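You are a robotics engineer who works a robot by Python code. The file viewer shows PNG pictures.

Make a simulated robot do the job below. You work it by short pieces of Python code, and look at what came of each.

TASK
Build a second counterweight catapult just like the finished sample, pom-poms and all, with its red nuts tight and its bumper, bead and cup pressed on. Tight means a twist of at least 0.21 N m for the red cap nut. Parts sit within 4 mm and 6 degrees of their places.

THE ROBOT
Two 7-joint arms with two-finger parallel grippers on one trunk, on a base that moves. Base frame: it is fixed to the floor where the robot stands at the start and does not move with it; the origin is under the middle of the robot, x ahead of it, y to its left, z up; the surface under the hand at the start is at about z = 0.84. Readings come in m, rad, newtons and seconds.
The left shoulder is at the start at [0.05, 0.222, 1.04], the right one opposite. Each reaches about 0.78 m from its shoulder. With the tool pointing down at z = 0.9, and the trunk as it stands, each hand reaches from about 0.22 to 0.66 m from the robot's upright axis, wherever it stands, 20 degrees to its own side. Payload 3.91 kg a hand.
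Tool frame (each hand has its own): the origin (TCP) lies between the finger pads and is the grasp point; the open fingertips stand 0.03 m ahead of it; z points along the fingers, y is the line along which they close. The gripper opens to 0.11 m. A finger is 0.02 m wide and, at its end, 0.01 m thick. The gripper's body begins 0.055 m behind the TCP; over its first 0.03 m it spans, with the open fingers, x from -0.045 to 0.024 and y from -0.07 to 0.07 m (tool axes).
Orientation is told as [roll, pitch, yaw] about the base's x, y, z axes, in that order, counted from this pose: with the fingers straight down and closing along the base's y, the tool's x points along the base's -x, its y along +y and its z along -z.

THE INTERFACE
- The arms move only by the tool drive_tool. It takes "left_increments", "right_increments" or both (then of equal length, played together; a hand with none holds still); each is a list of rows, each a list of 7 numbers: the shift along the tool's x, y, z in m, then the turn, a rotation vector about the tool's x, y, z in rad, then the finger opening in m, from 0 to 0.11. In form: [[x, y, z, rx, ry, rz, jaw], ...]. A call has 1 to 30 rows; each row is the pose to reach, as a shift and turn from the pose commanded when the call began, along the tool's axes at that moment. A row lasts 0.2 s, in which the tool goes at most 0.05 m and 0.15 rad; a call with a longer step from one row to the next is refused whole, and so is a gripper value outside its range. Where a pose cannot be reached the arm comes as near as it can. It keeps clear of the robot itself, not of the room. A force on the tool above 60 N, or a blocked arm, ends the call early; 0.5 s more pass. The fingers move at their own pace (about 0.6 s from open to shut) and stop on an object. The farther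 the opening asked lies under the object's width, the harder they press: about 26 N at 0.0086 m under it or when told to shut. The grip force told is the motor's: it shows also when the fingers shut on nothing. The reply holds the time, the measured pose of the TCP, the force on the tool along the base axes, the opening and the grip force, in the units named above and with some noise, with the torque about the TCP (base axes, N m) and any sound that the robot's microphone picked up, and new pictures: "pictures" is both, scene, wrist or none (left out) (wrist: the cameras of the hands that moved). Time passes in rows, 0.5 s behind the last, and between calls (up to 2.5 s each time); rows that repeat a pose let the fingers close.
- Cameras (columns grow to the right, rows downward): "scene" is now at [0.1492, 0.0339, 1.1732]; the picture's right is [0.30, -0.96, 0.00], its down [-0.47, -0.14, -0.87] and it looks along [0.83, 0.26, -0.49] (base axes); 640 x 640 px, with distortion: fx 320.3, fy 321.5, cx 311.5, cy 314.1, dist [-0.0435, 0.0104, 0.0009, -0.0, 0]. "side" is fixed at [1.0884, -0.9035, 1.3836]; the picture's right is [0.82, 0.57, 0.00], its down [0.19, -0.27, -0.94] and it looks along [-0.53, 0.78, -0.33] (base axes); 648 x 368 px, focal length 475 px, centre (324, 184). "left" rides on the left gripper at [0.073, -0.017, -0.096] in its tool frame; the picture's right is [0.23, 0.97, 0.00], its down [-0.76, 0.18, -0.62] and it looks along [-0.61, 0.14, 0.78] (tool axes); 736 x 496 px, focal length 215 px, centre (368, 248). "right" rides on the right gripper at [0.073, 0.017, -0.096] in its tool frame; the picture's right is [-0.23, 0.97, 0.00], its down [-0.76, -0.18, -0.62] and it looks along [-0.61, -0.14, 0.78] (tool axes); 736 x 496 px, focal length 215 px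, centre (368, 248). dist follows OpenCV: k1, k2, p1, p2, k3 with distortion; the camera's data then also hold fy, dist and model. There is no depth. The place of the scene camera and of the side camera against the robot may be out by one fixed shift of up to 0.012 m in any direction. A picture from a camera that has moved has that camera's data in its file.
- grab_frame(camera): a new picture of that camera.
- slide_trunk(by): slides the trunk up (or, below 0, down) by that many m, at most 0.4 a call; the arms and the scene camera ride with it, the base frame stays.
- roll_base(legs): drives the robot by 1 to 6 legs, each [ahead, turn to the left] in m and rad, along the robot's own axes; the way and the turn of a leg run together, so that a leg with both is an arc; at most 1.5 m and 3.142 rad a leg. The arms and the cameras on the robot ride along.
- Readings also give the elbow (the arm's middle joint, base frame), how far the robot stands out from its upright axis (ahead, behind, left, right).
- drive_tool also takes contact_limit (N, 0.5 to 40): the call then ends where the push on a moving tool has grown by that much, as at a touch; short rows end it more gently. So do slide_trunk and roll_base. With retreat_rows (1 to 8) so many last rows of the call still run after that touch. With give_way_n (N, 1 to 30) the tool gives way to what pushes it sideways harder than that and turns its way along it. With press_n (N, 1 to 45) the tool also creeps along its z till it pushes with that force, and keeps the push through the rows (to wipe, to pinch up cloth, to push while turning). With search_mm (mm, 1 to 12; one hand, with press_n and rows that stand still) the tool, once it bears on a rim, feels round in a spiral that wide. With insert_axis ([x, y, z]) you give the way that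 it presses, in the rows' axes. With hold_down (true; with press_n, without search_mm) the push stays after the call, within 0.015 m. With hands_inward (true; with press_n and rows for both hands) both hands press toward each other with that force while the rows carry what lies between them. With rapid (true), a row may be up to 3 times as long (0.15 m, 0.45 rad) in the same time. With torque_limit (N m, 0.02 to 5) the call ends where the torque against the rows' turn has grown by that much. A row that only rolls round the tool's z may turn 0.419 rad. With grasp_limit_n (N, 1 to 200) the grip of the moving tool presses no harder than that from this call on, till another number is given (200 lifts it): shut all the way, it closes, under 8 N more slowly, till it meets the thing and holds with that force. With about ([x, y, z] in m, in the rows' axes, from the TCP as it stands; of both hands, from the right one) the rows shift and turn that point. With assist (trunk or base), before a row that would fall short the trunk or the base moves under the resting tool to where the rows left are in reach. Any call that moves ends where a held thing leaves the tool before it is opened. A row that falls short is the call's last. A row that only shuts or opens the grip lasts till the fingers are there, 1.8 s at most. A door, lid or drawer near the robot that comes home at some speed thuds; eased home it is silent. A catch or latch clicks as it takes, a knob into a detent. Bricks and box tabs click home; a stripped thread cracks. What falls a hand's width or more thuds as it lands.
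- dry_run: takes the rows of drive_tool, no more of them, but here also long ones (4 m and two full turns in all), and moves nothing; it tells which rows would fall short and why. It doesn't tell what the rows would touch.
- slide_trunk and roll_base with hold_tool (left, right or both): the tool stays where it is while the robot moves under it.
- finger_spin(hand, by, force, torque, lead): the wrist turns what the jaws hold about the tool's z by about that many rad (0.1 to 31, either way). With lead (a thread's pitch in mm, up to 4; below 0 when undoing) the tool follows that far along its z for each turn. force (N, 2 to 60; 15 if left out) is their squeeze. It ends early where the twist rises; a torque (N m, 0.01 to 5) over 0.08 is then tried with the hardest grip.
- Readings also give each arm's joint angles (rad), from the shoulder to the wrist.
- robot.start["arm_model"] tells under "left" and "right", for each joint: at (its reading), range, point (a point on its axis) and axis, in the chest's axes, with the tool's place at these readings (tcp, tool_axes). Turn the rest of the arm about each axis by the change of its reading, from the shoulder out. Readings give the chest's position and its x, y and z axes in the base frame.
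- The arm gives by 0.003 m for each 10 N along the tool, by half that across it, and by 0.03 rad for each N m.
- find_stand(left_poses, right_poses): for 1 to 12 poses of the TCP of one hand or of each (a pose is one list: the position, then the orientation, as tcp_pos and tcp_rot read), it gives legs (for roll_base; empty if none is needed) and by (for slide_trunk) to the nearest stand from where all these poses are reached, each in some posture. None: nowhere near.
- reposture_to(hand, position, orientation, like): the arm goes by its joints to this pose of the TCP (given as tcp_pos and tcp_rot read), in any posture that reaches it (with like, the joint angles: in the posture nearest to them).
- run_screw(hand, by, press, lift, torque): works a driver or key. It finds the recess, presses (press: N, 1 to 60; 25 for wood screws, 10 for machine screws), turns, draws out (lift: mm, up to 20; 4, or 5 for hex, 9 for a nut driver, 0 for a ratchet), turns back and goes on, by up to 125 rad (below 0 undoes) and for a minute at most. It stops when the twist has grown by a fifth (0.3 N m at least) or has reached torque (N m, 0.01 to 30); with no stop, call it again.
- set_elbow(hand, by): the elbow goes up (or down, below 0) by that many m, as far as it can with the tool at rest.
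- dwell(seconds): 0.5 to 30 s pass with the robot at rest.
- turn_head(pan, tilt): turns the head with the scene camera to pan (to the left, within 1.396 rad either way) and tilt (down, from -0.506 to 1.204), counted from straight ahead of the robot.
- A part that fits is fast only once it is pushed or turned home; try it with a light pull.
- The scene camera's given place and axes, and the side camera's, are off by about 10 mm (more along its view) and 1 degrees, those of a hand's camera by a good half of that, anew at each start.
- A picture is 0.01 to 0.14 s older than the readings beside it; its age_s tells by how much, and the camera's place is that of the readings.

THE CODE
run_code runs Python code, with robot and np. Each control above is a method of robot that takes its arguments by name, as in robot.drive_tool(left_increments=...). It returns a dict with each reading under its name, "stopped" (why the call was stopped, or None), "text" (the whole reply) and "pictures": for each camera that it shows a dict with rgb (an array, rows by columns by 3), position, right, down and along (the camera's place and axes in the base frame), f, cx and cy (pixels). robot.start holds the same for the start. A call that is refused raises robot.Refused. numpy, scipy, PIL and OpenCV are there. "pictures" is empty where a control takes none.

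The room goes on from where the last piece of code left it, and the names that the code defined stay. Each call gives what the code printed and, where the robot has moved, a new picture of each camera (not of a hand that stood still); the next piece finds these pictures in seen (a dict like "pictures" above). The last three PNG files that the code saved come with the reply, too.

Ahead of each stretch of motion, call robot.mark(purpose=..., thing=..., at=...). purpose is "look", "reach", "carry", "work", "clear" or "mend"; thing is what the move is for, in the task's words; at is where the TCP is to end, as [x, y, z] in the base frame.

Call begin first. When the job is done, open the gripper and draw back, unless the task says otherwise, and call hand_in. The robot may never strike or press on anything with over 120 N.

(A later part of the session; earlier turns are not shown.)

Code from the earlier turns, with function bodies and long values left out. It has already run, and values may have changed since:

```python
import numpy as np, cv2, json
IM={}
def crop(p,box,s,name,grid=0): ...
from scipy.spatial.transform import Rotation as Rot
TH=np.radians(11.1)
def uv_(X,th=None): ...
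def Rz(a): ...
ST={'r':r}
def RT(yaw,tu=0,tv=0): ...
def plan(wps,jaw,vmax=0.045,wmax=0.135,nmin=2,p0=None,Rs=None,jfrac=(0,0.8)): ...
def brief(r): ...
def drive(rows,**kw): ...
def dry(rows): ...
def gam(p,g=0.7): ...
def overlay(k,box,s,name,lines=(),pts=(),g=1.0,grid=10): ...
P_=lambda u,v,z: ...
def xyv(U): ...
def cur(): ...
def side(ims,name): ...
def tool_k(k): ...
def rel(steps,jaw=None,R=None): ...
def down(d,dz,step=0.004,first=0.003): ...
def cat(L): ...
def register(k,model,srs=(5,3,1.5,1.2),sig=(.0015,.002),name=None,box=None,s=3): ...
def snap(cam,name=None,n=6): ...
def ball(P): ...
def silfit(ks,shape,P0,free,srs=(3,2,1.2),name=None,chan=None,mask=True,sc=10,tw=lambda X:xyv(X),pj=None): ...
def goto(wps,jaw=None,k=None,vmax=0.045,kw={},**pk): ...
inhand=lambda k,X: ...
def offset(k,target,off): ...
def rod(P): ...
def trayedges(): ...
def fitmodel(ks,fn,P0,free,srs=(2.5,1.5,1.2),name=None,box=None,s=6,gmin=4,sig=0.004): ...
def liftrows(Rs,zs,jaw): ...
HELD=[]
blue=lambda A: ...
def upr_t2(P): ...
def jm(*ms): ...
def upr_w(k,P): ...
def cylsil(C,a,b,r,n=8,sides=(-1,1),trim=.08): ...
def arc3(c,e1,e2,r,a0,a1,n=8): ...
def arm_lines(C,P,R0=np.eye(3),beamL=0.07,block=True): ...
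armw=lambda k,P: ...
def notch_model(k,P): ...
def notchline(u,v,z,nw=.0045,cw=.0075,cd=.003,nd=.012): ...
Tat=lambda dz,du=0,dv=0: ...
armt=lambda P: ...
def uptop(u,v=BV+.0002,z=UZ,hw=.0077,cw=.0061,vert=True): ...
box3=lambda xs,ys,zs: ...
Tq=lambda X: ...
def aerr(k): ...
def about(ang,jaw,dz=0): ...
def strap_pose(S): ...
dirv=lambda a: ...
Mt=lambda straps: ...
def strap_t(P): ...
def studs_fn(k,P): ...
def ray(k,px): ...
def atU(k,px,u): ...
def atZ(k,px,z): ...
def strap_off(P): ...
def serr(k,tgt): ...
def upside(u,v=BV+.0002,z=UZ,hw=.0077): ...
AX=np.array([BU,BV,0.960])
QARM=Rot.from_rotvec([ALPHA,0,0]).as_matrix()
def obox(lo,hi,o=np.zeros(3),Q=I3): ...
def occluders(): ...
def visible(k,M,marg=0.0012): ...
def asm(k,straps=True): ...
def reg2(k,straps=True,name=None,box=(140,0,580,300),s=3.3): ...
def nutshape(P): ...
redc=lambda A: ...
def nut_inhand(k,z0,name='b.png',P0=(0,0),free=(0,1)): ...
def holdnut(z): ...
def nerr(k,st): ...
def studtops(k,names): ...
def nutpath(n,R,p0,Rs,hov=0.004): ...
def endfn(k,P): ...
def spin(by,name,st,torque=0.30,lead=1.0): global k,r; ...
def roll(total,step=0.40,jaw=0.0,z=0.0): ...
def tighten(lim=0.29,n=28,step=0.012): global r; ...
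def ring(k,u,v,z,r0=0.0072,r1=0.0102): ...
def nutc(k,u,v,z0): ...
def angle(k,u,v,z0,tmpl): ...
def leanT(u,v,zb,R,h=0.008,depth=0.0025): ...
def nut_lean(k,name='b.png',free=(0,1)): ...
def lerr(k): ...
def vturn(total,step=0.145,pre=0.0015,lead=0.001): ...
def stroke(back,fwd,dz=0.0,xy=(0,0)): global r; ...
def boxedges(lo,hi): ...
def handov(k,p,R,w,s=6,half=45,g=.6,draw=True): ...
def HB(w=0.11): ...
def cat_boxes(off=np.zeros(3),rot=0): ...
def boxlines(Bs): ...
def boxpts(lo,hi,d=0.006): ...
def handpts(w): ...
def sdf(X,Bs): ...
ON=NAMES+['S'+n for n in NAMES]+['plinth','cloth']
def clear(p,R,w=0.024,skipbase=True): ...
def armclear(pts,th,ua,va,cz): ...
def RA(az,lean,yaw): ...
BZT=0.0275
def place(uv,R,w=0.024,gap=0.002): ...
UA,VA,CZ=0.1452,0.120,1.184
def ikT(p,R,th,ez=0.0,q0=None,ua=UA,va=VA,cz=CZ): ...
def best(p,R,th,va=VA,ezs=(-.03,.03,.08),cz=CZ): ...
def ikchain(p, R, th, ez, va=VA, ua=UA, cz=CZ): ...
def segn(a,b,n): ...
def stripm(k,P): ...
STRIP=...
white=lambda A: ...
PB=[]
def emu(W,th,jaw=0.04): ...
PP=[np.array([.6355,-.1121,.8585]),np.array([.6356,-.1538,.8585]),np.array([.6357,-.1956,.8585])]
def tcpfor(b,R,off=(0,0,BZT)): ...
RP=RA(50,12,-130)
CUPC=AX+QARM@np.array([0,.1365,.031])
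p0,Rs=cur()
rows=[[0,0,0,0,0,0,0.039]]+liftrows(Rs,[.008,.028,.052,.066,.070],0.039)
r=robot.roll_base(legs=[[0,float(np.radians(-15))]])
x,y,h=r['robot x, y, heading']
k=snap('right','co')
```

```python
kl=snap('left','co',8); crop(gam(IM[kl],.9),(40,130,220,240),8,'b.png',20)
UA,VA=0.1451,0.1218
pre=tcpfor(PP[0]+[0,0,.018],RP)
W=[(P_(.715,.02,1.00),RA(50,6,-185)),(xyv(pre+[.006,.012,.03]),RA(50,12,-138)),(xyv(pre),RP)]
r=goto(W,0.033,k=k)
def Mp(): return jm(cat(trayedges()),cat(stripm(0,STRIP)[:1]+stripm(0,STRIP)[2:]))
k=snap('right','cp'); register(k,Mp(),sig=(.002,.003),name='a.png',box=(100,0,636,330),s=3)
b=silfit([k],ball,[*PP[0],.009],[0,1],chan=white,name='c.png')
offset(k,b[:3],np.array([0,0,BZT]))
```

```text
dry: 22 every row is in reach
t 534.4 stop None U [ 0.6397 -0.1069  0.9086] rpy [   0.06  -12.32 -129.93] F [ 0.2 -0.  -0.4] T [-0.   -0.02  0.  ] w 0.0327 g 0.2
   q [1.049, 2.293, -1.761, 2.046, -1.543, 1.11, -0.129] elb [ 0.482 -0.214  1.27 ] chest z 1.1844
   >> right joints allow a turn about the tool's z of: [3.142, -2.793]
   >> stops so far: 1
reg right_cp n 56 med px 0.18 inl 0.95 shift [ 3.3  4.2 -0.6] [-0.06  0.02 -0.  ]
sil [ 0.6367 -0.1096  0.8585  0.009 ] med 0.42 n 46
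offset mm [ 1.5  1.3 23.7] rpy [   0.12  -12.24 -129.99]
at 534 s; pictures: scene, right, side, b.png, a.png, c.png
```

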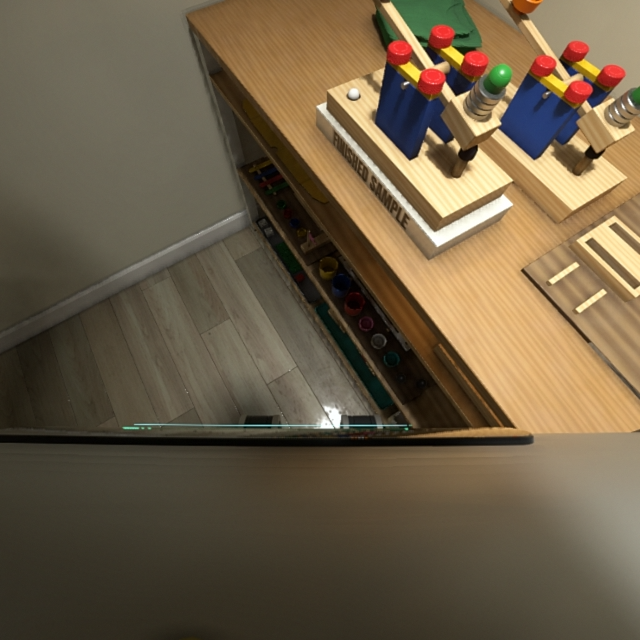

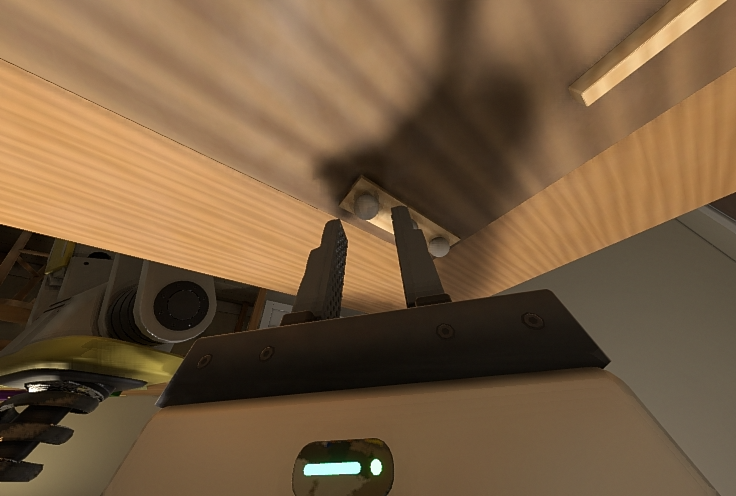

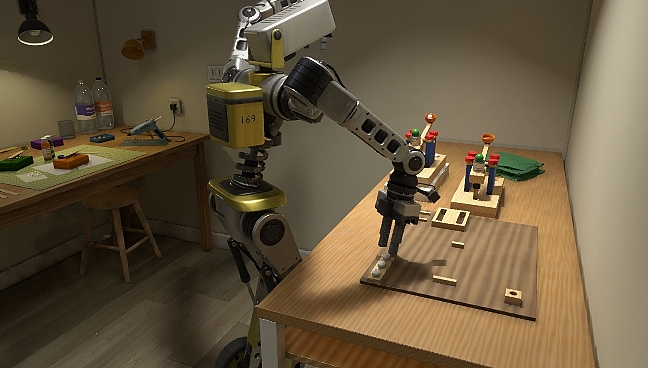

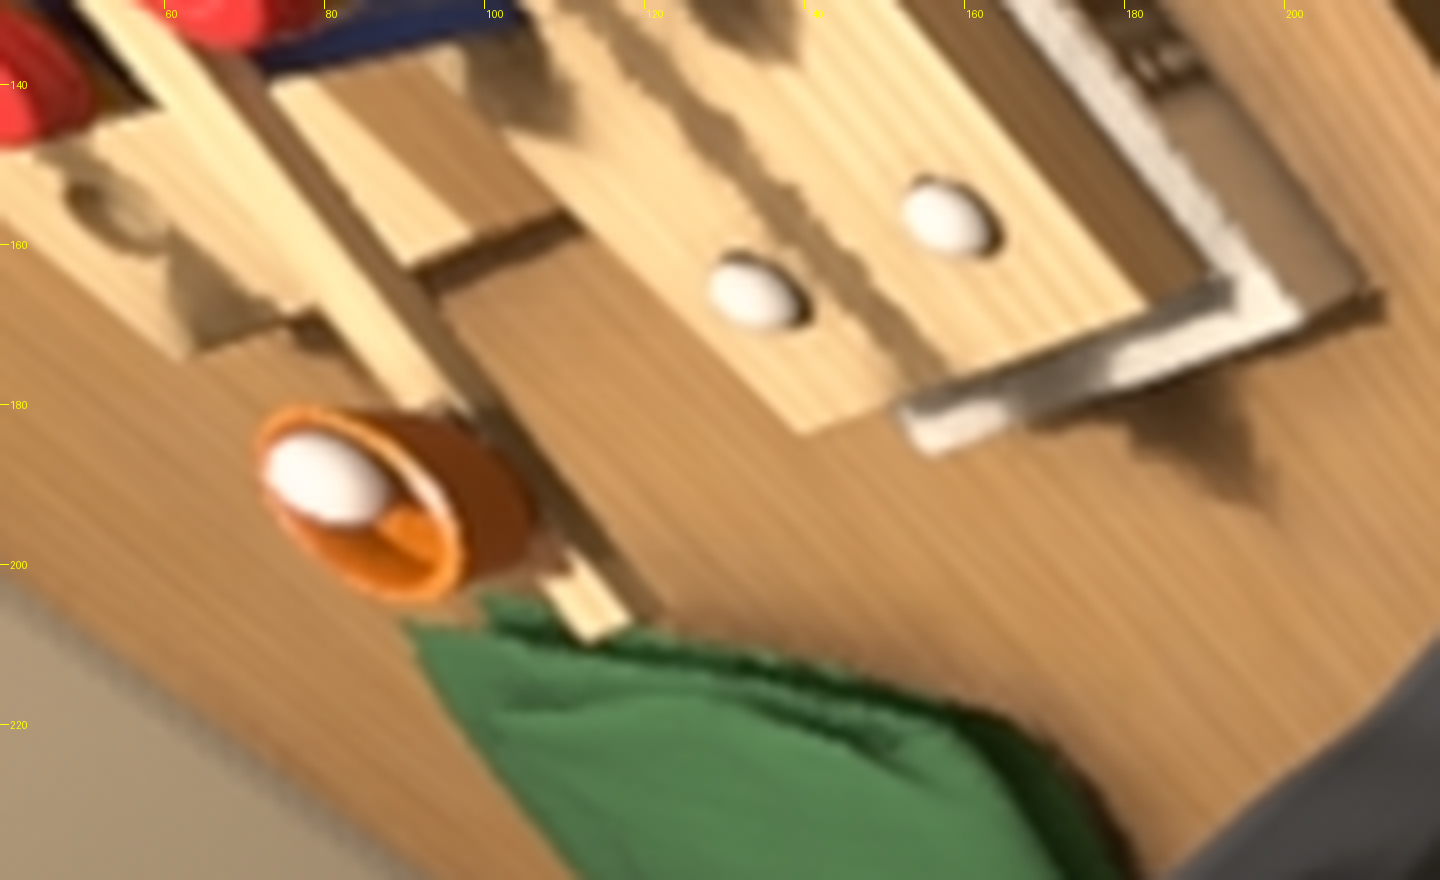

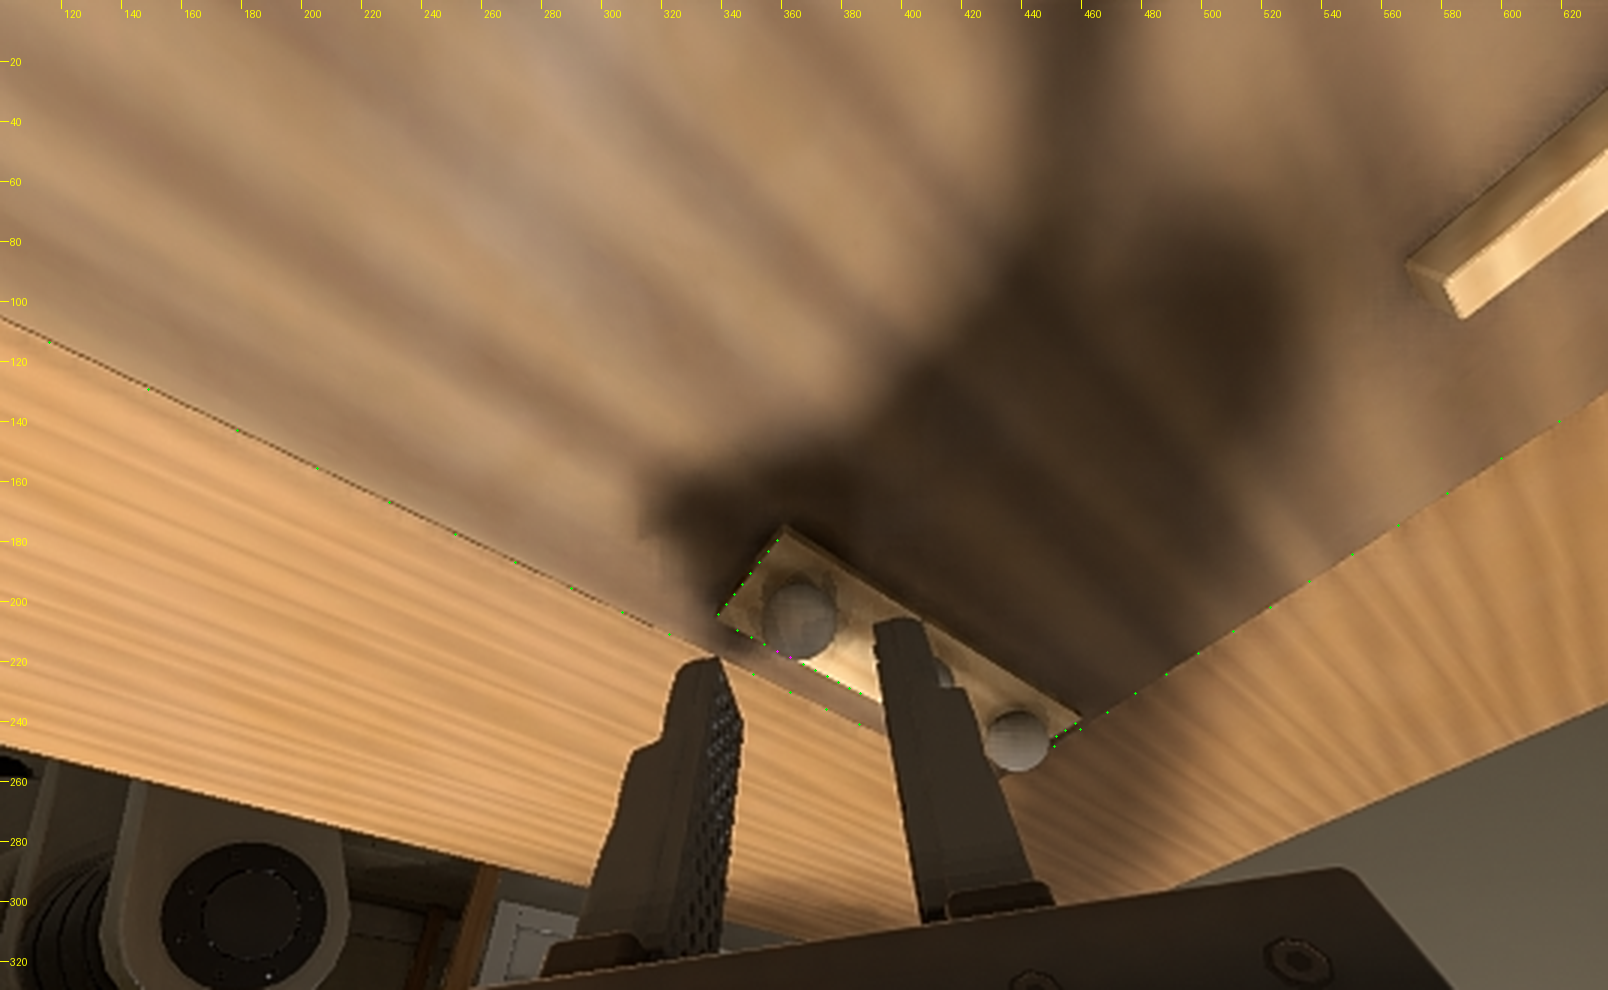

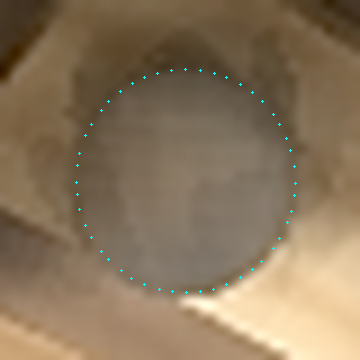

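```python
Rk=tool_k(k)[1]
r=drive(rel(down((-.0015,-.0013),.0232,step=.005,first=.005),R=Rk),contact_limit=3)
k=snap('right','cq'); register(k,Mp(),sig=(.002,.003))
b=silfit([k],ball,[*PP[0],.009],[0,1],chan=white,name='c.png')
offset(k,b[:3],np.array([0,0,BZT]))
crop(gam(IM[k],.6),(300,170,460,280),8,'a.png',10)
```

```text
t 536.3 stop stopped in row 5 (right hand): the force on the tool changed by as much as was asked; the commanded pose now lies on the row's line, as far along as the tool got U [ 0.639  -0.1078  0.8843] rpy [   0.11  -12.2  -130.1 ] F [-0.5  0.2  0.8] T [-0.   -0.02  0.04] w 0.0327 g 0.2
   q [1.073, 2.246, -1.838, 2.014, -1.581, 1.059, -0.106] elb [ 0.494 -0.208  1.259] chest z 1.1839
   >> right joints allow a turn about the tool's z of: [2.967, -2.793]
   >> stops so far: 1
   >> stopped in row 5 (right hand): the force on the tool changed by as much as was asked; the commanded pose now lies on the row's line, as far along as the tool got
reg right_cq n 43 med px 0.17 inl 0.98 shift [2.2 4.1 0.1] [-0.04 -0.01 -0.01]
sil [ 0.6367 -0.1099  0.8585  0.009 ] med 0.4 n 30
offset mm [1.3 0.4 0.1] rpy [   0.13  -12.33 -130.05]
at 536 s; pictures: scene, right, side, c.png, a.png
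```

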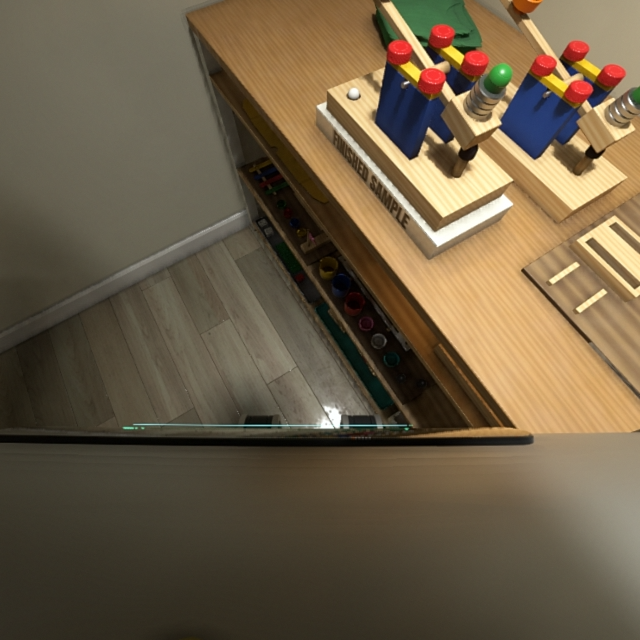

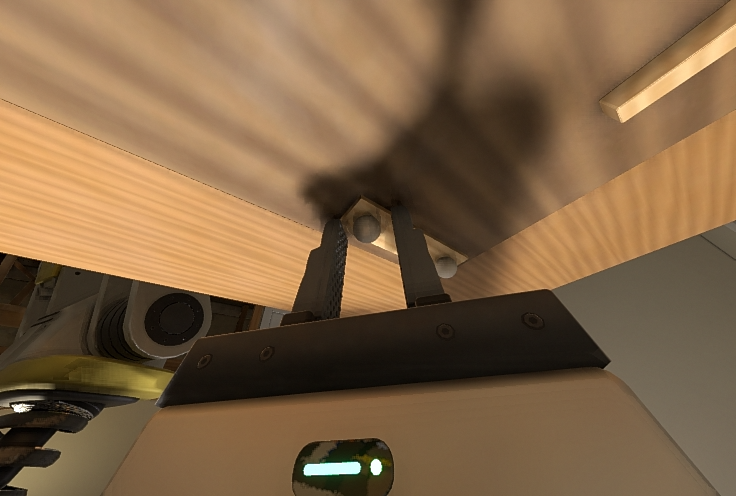

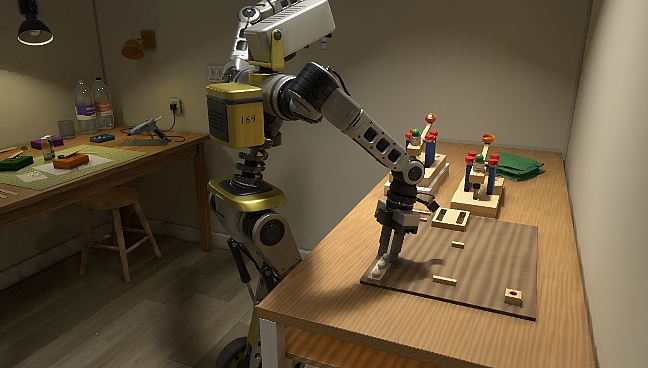

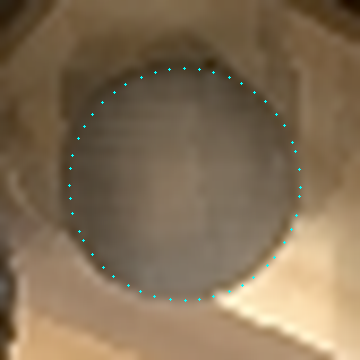

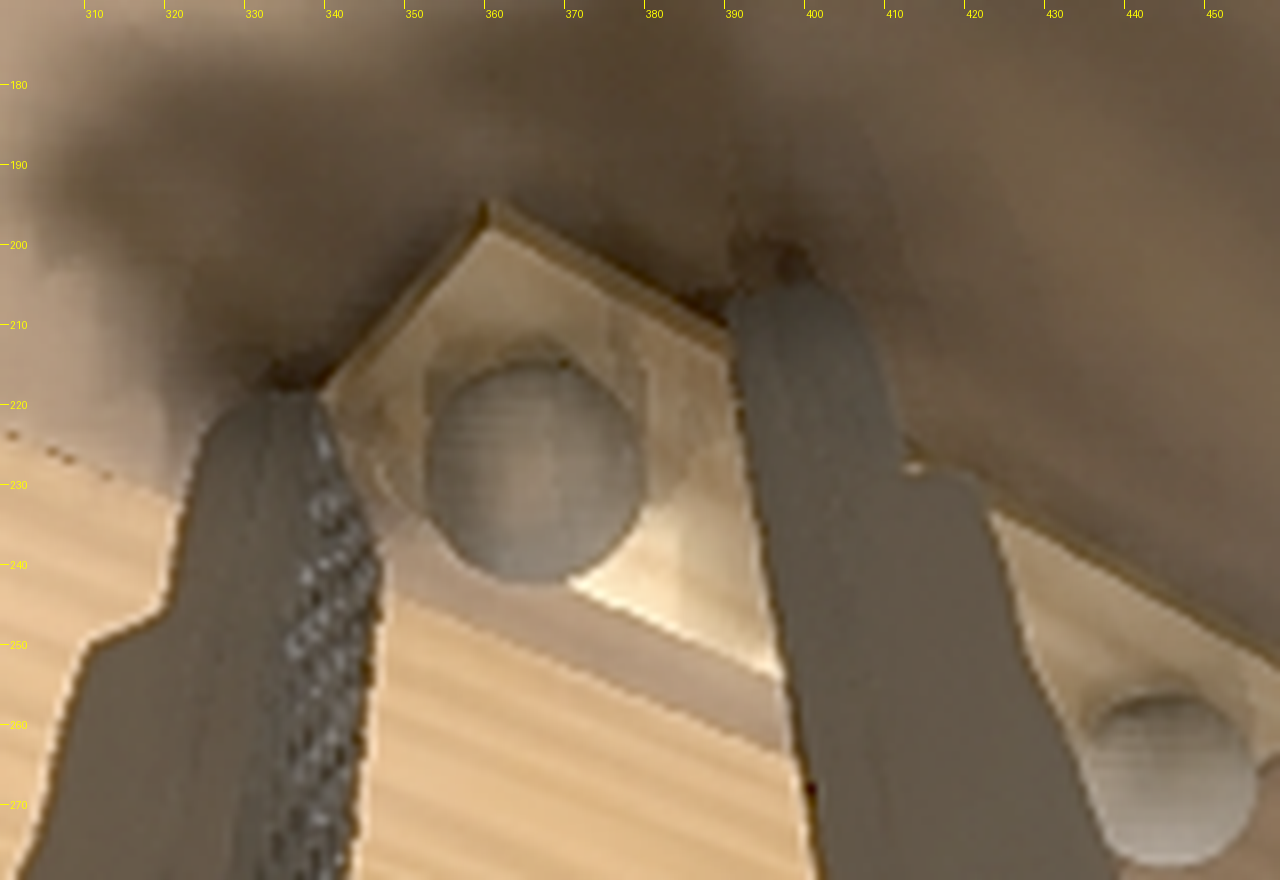

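```python
Rk=tool_k(k)[1]
up=Rk.T@np.array([0,0,.0015])
rows=[list(map(float,np.r_[up,0,0,0,0.029])),list(map(float,np.r_[up,0,0,0,0.0]))]
r=drive(rows,grasp_limit_n=3)
k=snap('right','cr'); register(k,Mp(),sig=(.002,.003))
crop(gam(IM[k],.6),(300,170,460,280),8,'a.png',10)
```

```text
t 537.5 stop None U [ 0.6382 -0.1086  0.885 ] rpy [   0.11  -12.2  -130.1 ] F [-1.5  0.4  1.4] T [ 0.04 -0.01  0.  ] w 0.0183 g 3.4
   q [1.07, 2.251, -1.834, 2.018, -1.58, 1.061, -0.108] elb [ 0.494 -0.212  1.26 ] chest z 1.1839
   >> right joints allow a turn about the tool's z of: [3.142, -2.793]
   >> stops so far: 1
reg right_cr n 39 med px 0.17 inl 0.92 shift [2.2 4.8 0.1] [-0.04  0.03  0.01]
at 538 s; pictures: scene, right, side, a.png
```

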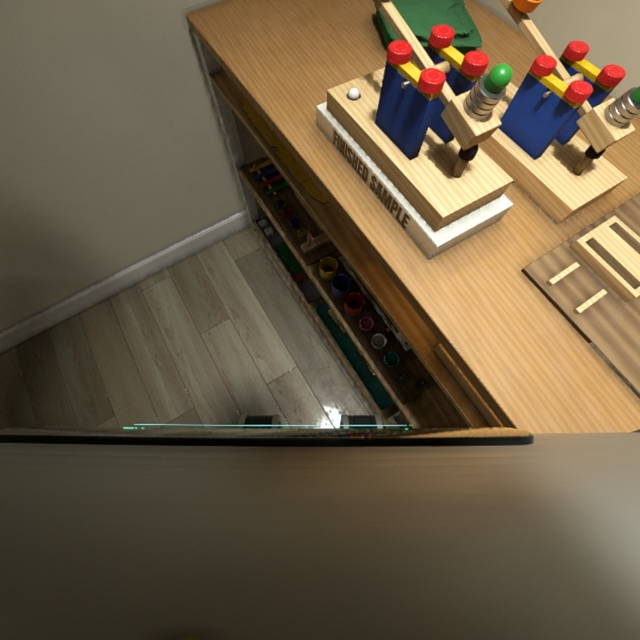

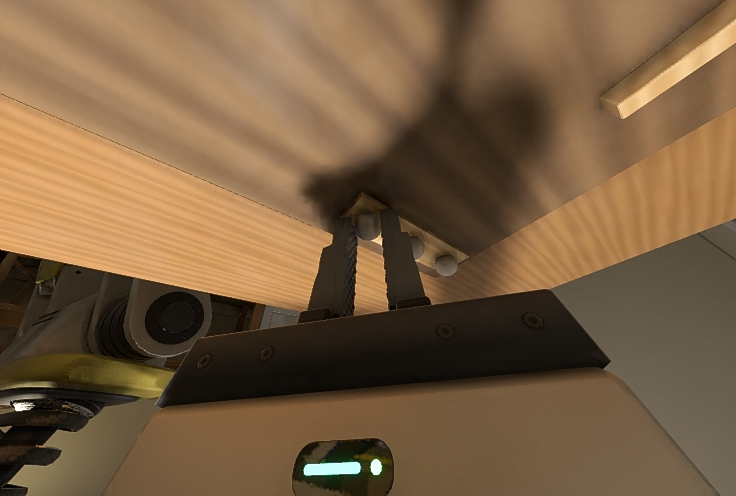

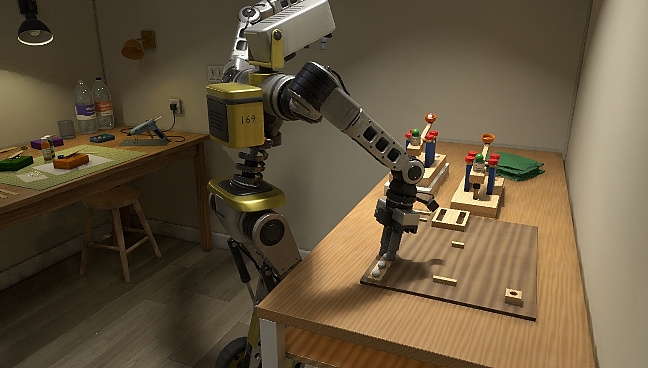

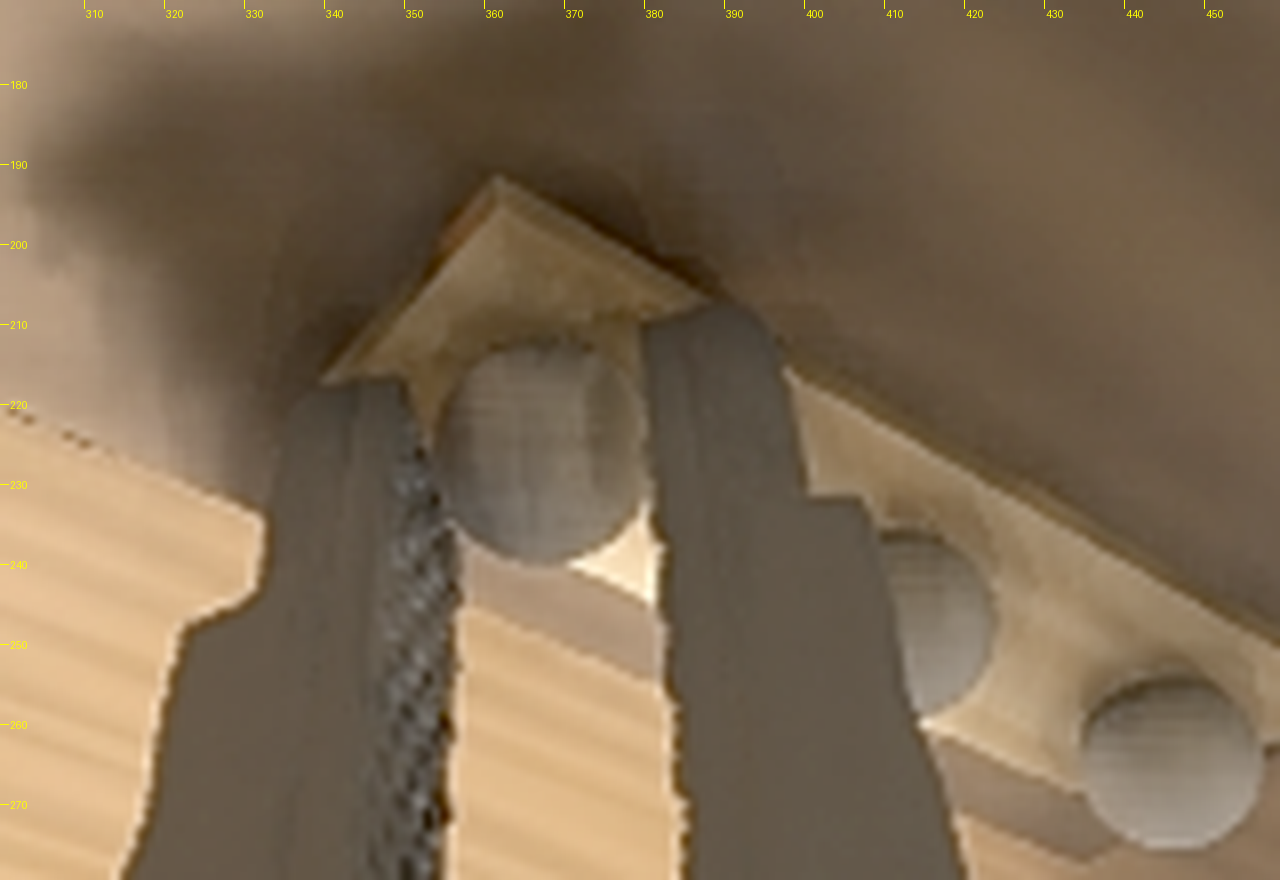

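```python
RC=RA(230,28,-130)
robot.mark(purpose='carry',thing='pom-pom',at=[float(x) for x in xyv(tcpfor(CUPC+[0,0,.01],RC))])
Rk=tool_k(k)[1]
r=drive(liftrows(Rk,[.003,.010,.020,.025],0.0))
k=snap('right','cs',10); register(k,Mp(),sig=(.002,.003))
crop(gam(IM[k],.6),(300,170,460,280),8,'a.png',10)
bi=silfit([k],ball,[0,0,-.0275,.009],[0,1,2],chan=white,name='c.png',mask=False,pj=inhand)
for z in (.024,.026,.028,.030): silfit([k],ball,[0,0,-z,.009],[0,1,3],chan=white,mask=False,pj=inhand)
```

```text
t 538.6 stop None U [ 0.6387 -0.109   0.9082] rpy [   0.11  -12.2  -129.99] F [-0.2  0.6 -0.6] T [-0.02  0.01  0.  ] w 0.0183 g 3.7
   q [1.051, 2.304, -1.759, 2.047, -1.541, 1.114, -0.134] elb [ 0.482 -0.213  1.272] chest z 1.1839
   >> right joints allow a turn about the tool's z of: [3.142, -2.793]
   >> stops so far: 1
reg right_cs n 49 med px 0.17 inl 0.96 shift [ 3.2  4.3 -0.2] [-0.05 -0.02 -0.01]
sil [-0.0051 -0.0012 -0.0377  0.009 ] med 0.1 n 39
sil [ 0.0023  0.0003 -0.024   0.009 ] med 0.19 n 39
sil [ 0.001   0.     -0.026   0.0092] med 0.16 n 39
sil [ 0.001   0.0002 -0.028   0.0083] med 0.13 n 39
sil [-0.0002 -0.0001 -0.03    0.0085] med 0.12 n 39
at 539 s; pictures: scene, right, side, a.png, c.png
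```

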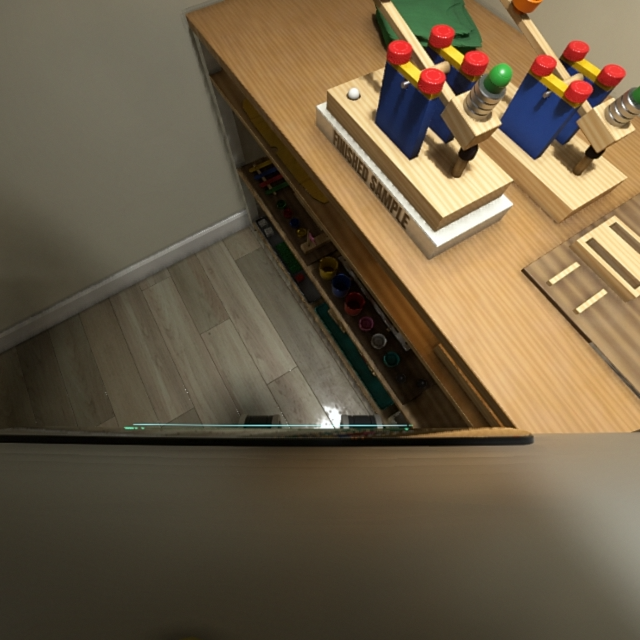

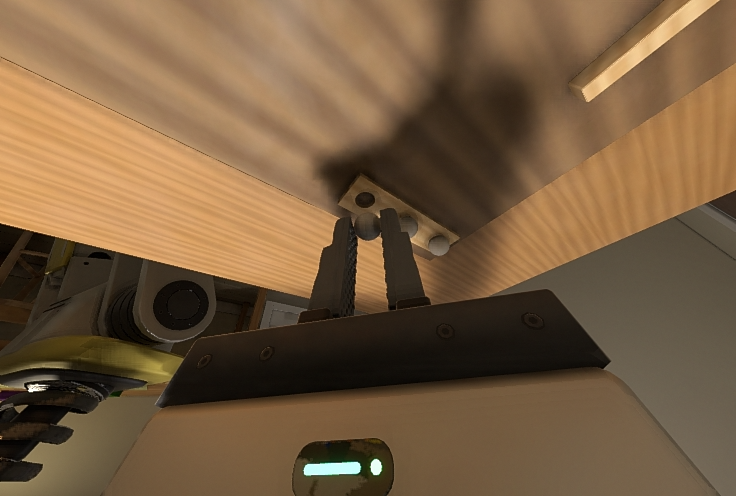

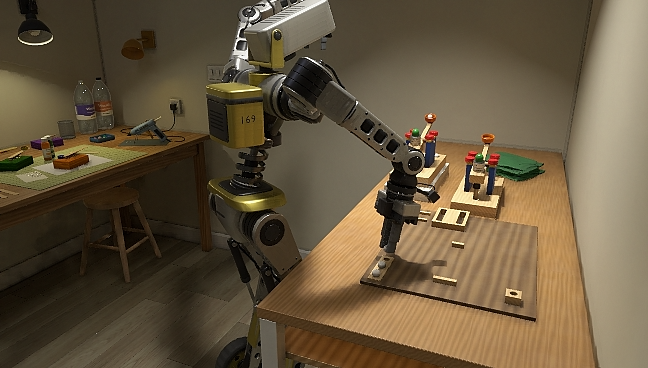

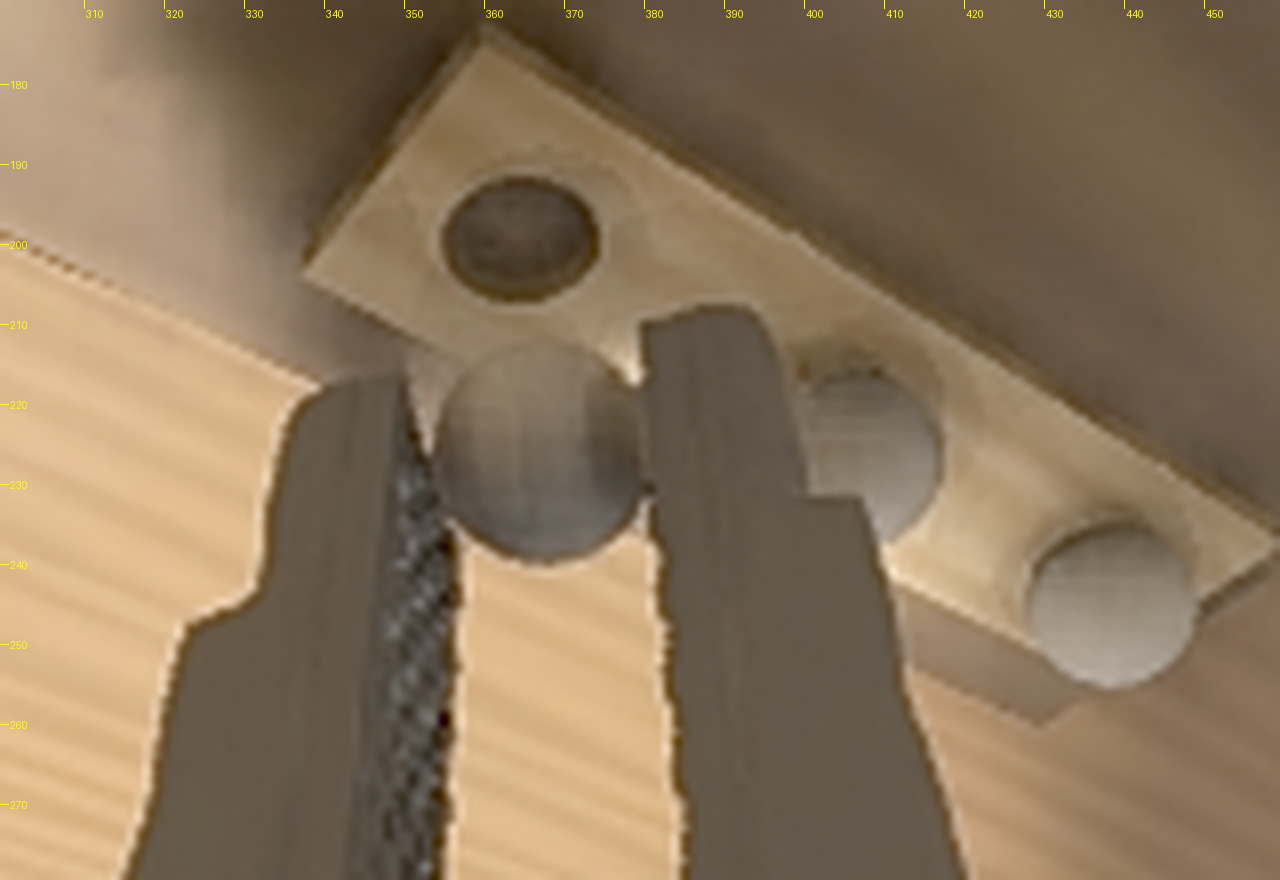

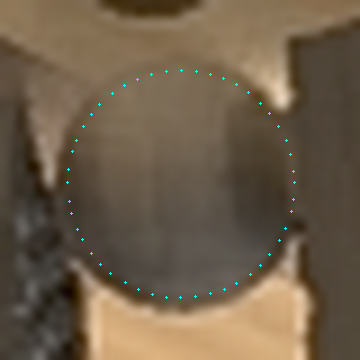

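```python
def rows2poses(rows,p0,Rs): return [(uv_(p0+Rs@np.array(r[:3])),Rs@Rot.from_rotvec(r[3:6]).as_matrix()) for r in rows]
def pathcheck(rows,p0,Rs,w=0.024,th=None,va=None,ez=-0.02,verbose=False):
    x,y,h=ST['r']['robot x, y, heading']; a=uv_([x,y,0]); th=np.degrees(h-TH) if th is None else th
    q=np.array(ST['r']['right_joint angles']); worst=(9,); wa=(9,)
    for i,(p,R) in enumerate(rows2poses(rows,p0,Rs)):
        D,fb=clear(p,R,w); q,e,m,DA,X,d=ikT(p,R,th,ez,q,ua=a[0],va=a[1] if va is None else va,cz=ST['r']['chest position'][2])
        if verbose: print(i,np.round(p,3),f'{D.min()*1e3:.0f}',ON[D.argmin()],f'base {fb*1e3:.1f} arm {DA.min()*1e3:.0f}',ON[DA.argmin()],f'd{d:.3f}')
        if D.min()<worst[0]: worst=(round(D.min(),4),ON[D.argmin()],i)
        if DA.min()<wa[0]: wa=(round(DA.min(),4),ON[DA.argmin()],i)
    print('hand',worst,'arm',wa,'rows',len(rows)); return worst[0],wa[0]
BOFF=np.array([0.0005,0,0.0275])
p0,Rs=tool_k(k)
pre=tcpfor(CUPC+[0,-.003,.032],RC,BOFF)
W=[(P_(.655,-.07,.99),RA(50,10,-130)),(P_(.705,.17,1.09),RA(230,5,-130)),(xyv(pre+[-.02,-.07,.025]),RA(230,25,-130)),(xyv(pre),RC)]
rows=plan(W,0.0,p0=p0,Rs=Rs,vmax=.045)
a,b=pathcheck(rows,p0,Rs,verbose=True); d=dry(rows)
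if a>.012 and b>.015 and 'every row is in reach' in d['text']:
    r=drive(rows)
    HELD[:]=[ball([0,0,.0275,.010])]
    k=snap('right','ct'); reg2(k,name='a.png'); offset(k,CUPC,BOFF)
```

```text
0 [ 0.643 -0.101  0.924] 306 base base 365.0 arm 355 Sbead d0.338
1 [ 0.648 -0.091  0.954] 311 base base 359.5 arm 355 Sbead d0.333
2 [ 0.655 -0.069  0.992] 300 bead base 346.1 arm 355 Sbead d0.329
3 [ 0.663 -0.035  1.019] 276 bead base 321.7 arm 355 Sbead d0.326
4 [0.671 0.002 1.041] 252 bead base 294.4 arm 340 bead d0.327
5 [0.679 0.042 1.059] 231 bead base 267.8 arm 325 bead d0.331
6 [0.688 0.083 1.073] 213 bead base 243.4 arm 310 bead d0.339
7 [0.696 0.125 1.083] 192 bead base 222.2 arm 295 bead d0.349
8 [0.704 0.167 1.09 ] 152 bead base 204.9 arm 279 bead d0.362
9 [0.712 0.211 1.093] 114 bead base 193.7 arm 264 bead d0.376
10 [0.72  0.254 1.096] 82 bead base 189.8 arm 252 bead d0.392
11 [0.726 0.297 1.098] 61 bead base 191.0 arm 239 bead d0.409
12 [0.732 0.341 1.1  ] 52 bead base 192.9 arm 225 bead d0.429
13 [0.739 0.385 1.102] 53 bead base 194.4 arm 211 bead d0.451
14 [0.746 0.428 1.103] 83 bead base 195.4 arm 198 bead d0.476
15 [0.754 0.471 1.103] 66 cup base 195.8 arm 180 Sbead d0.504
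16 [0.764 0.508 1.093] 42 cup base 185.6 arm 159 Sbead d0.530
17 [0.771 0.53  1.082] 26 cup base 175.3 arm 144 Sbead d0.547
18 [0.774 0.539 1.078] 19 cup base 171.1 arm 137 Sbead d0.554
hand (np.float64(0.0192), 'cup', 18) arm (np.float64(0.1372), 'Sbead', 18) rows 19
dry: 19 every row is in reach
t 542.9 stop None U [0.7677 0.5343 1.0831] rpy [   0.06   28.13 -130.1 ] F [-0.2 -0.7  0.3] T [ 0.02 -0.    0.03] w 0.0183 g 3.7
   q [1.449, 0.506, -0.939, 0.86, -2.232, 1.461, 0.372] elb [0.61  0.208 1.163] chest z 1.182
   >> right joints allow a turn about the tool's z of: [2.793, -3.316]
   >> stops so far: 1
reg right_ct n 136 med px 0.2 inl 0.89 shift [ 0.5  0.2 -0.9] [-0.05  0.2  -0.05]
offset mm [-5.5 -8.9 36.6] rpy [  -0.01   27.82 -130.19]
at 543 s; pictures: scene, right, side, a.png
```

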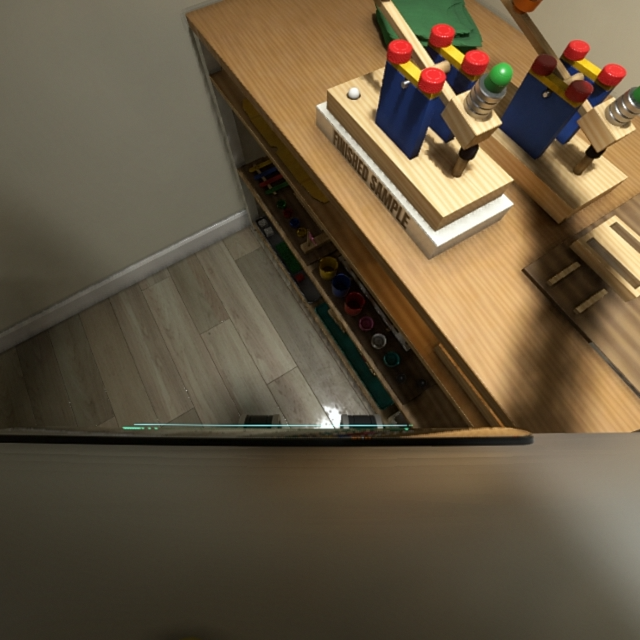

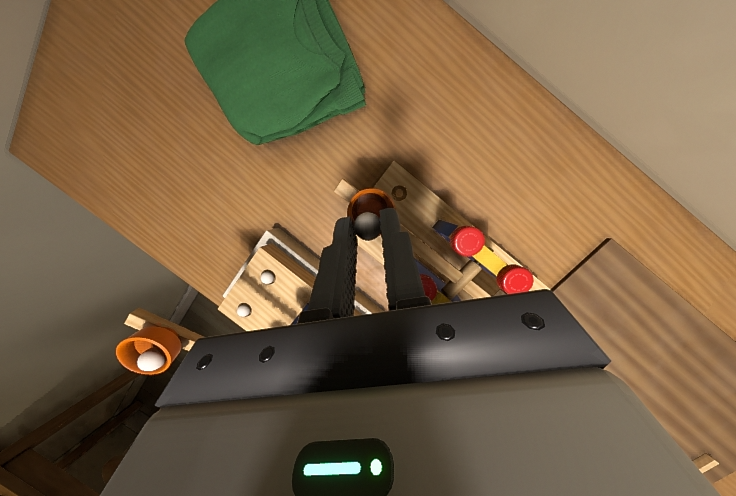

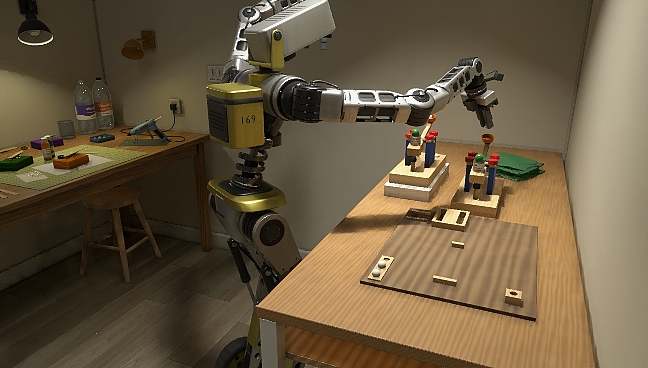

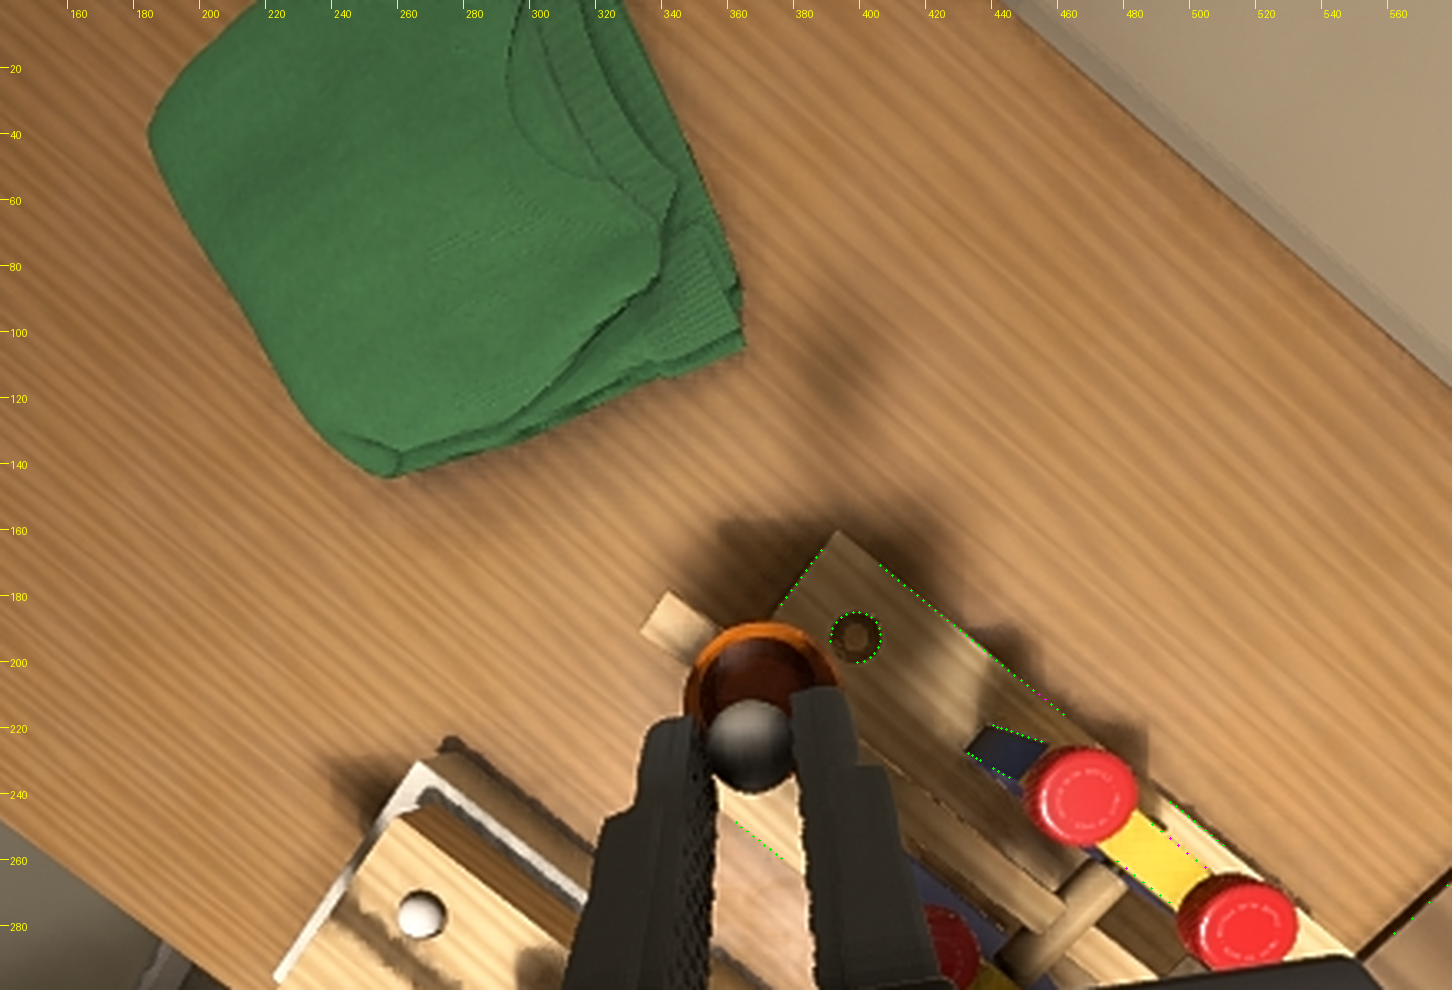

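```python
def ring(c,r,Q=QARM,n=60,arc=(0,360)):
    t=np.radians(np.linspace(arc[0],arc[1],n)); return np.c_[r*np.cos(t),r*np.sin(t),0*t]@Q.T+c,np.c_[-np.sin(t),np.cos(t),0*t]@Q.T
SO=np.array([-.217,.078,.04])
im1=overlay(k,(325,170,425,250),9,None,[xyv(ring(CUPC,.0204)[0]),xyv(ring(CUPC,.0165)[0])],[xyv(CUPC)],g=.6)
im2=overlay(k,(105,305,205,385),9,None,[xyv(ring(CUPC+SO,.0204)[0])],[xyv(CUPC+SO)],g=.8)
side([im1,im2],'a.png')
ks=snap('side','ct',10)
p,R=tool_k(k)
overlay(ks,(455,90,520,170),12,'b.png',[xyv(ring(CUPC,.0204)[0])],[p+R@BOFF],g=.7)
```

```text
at 543 s; pictures: a.png, b.png
```

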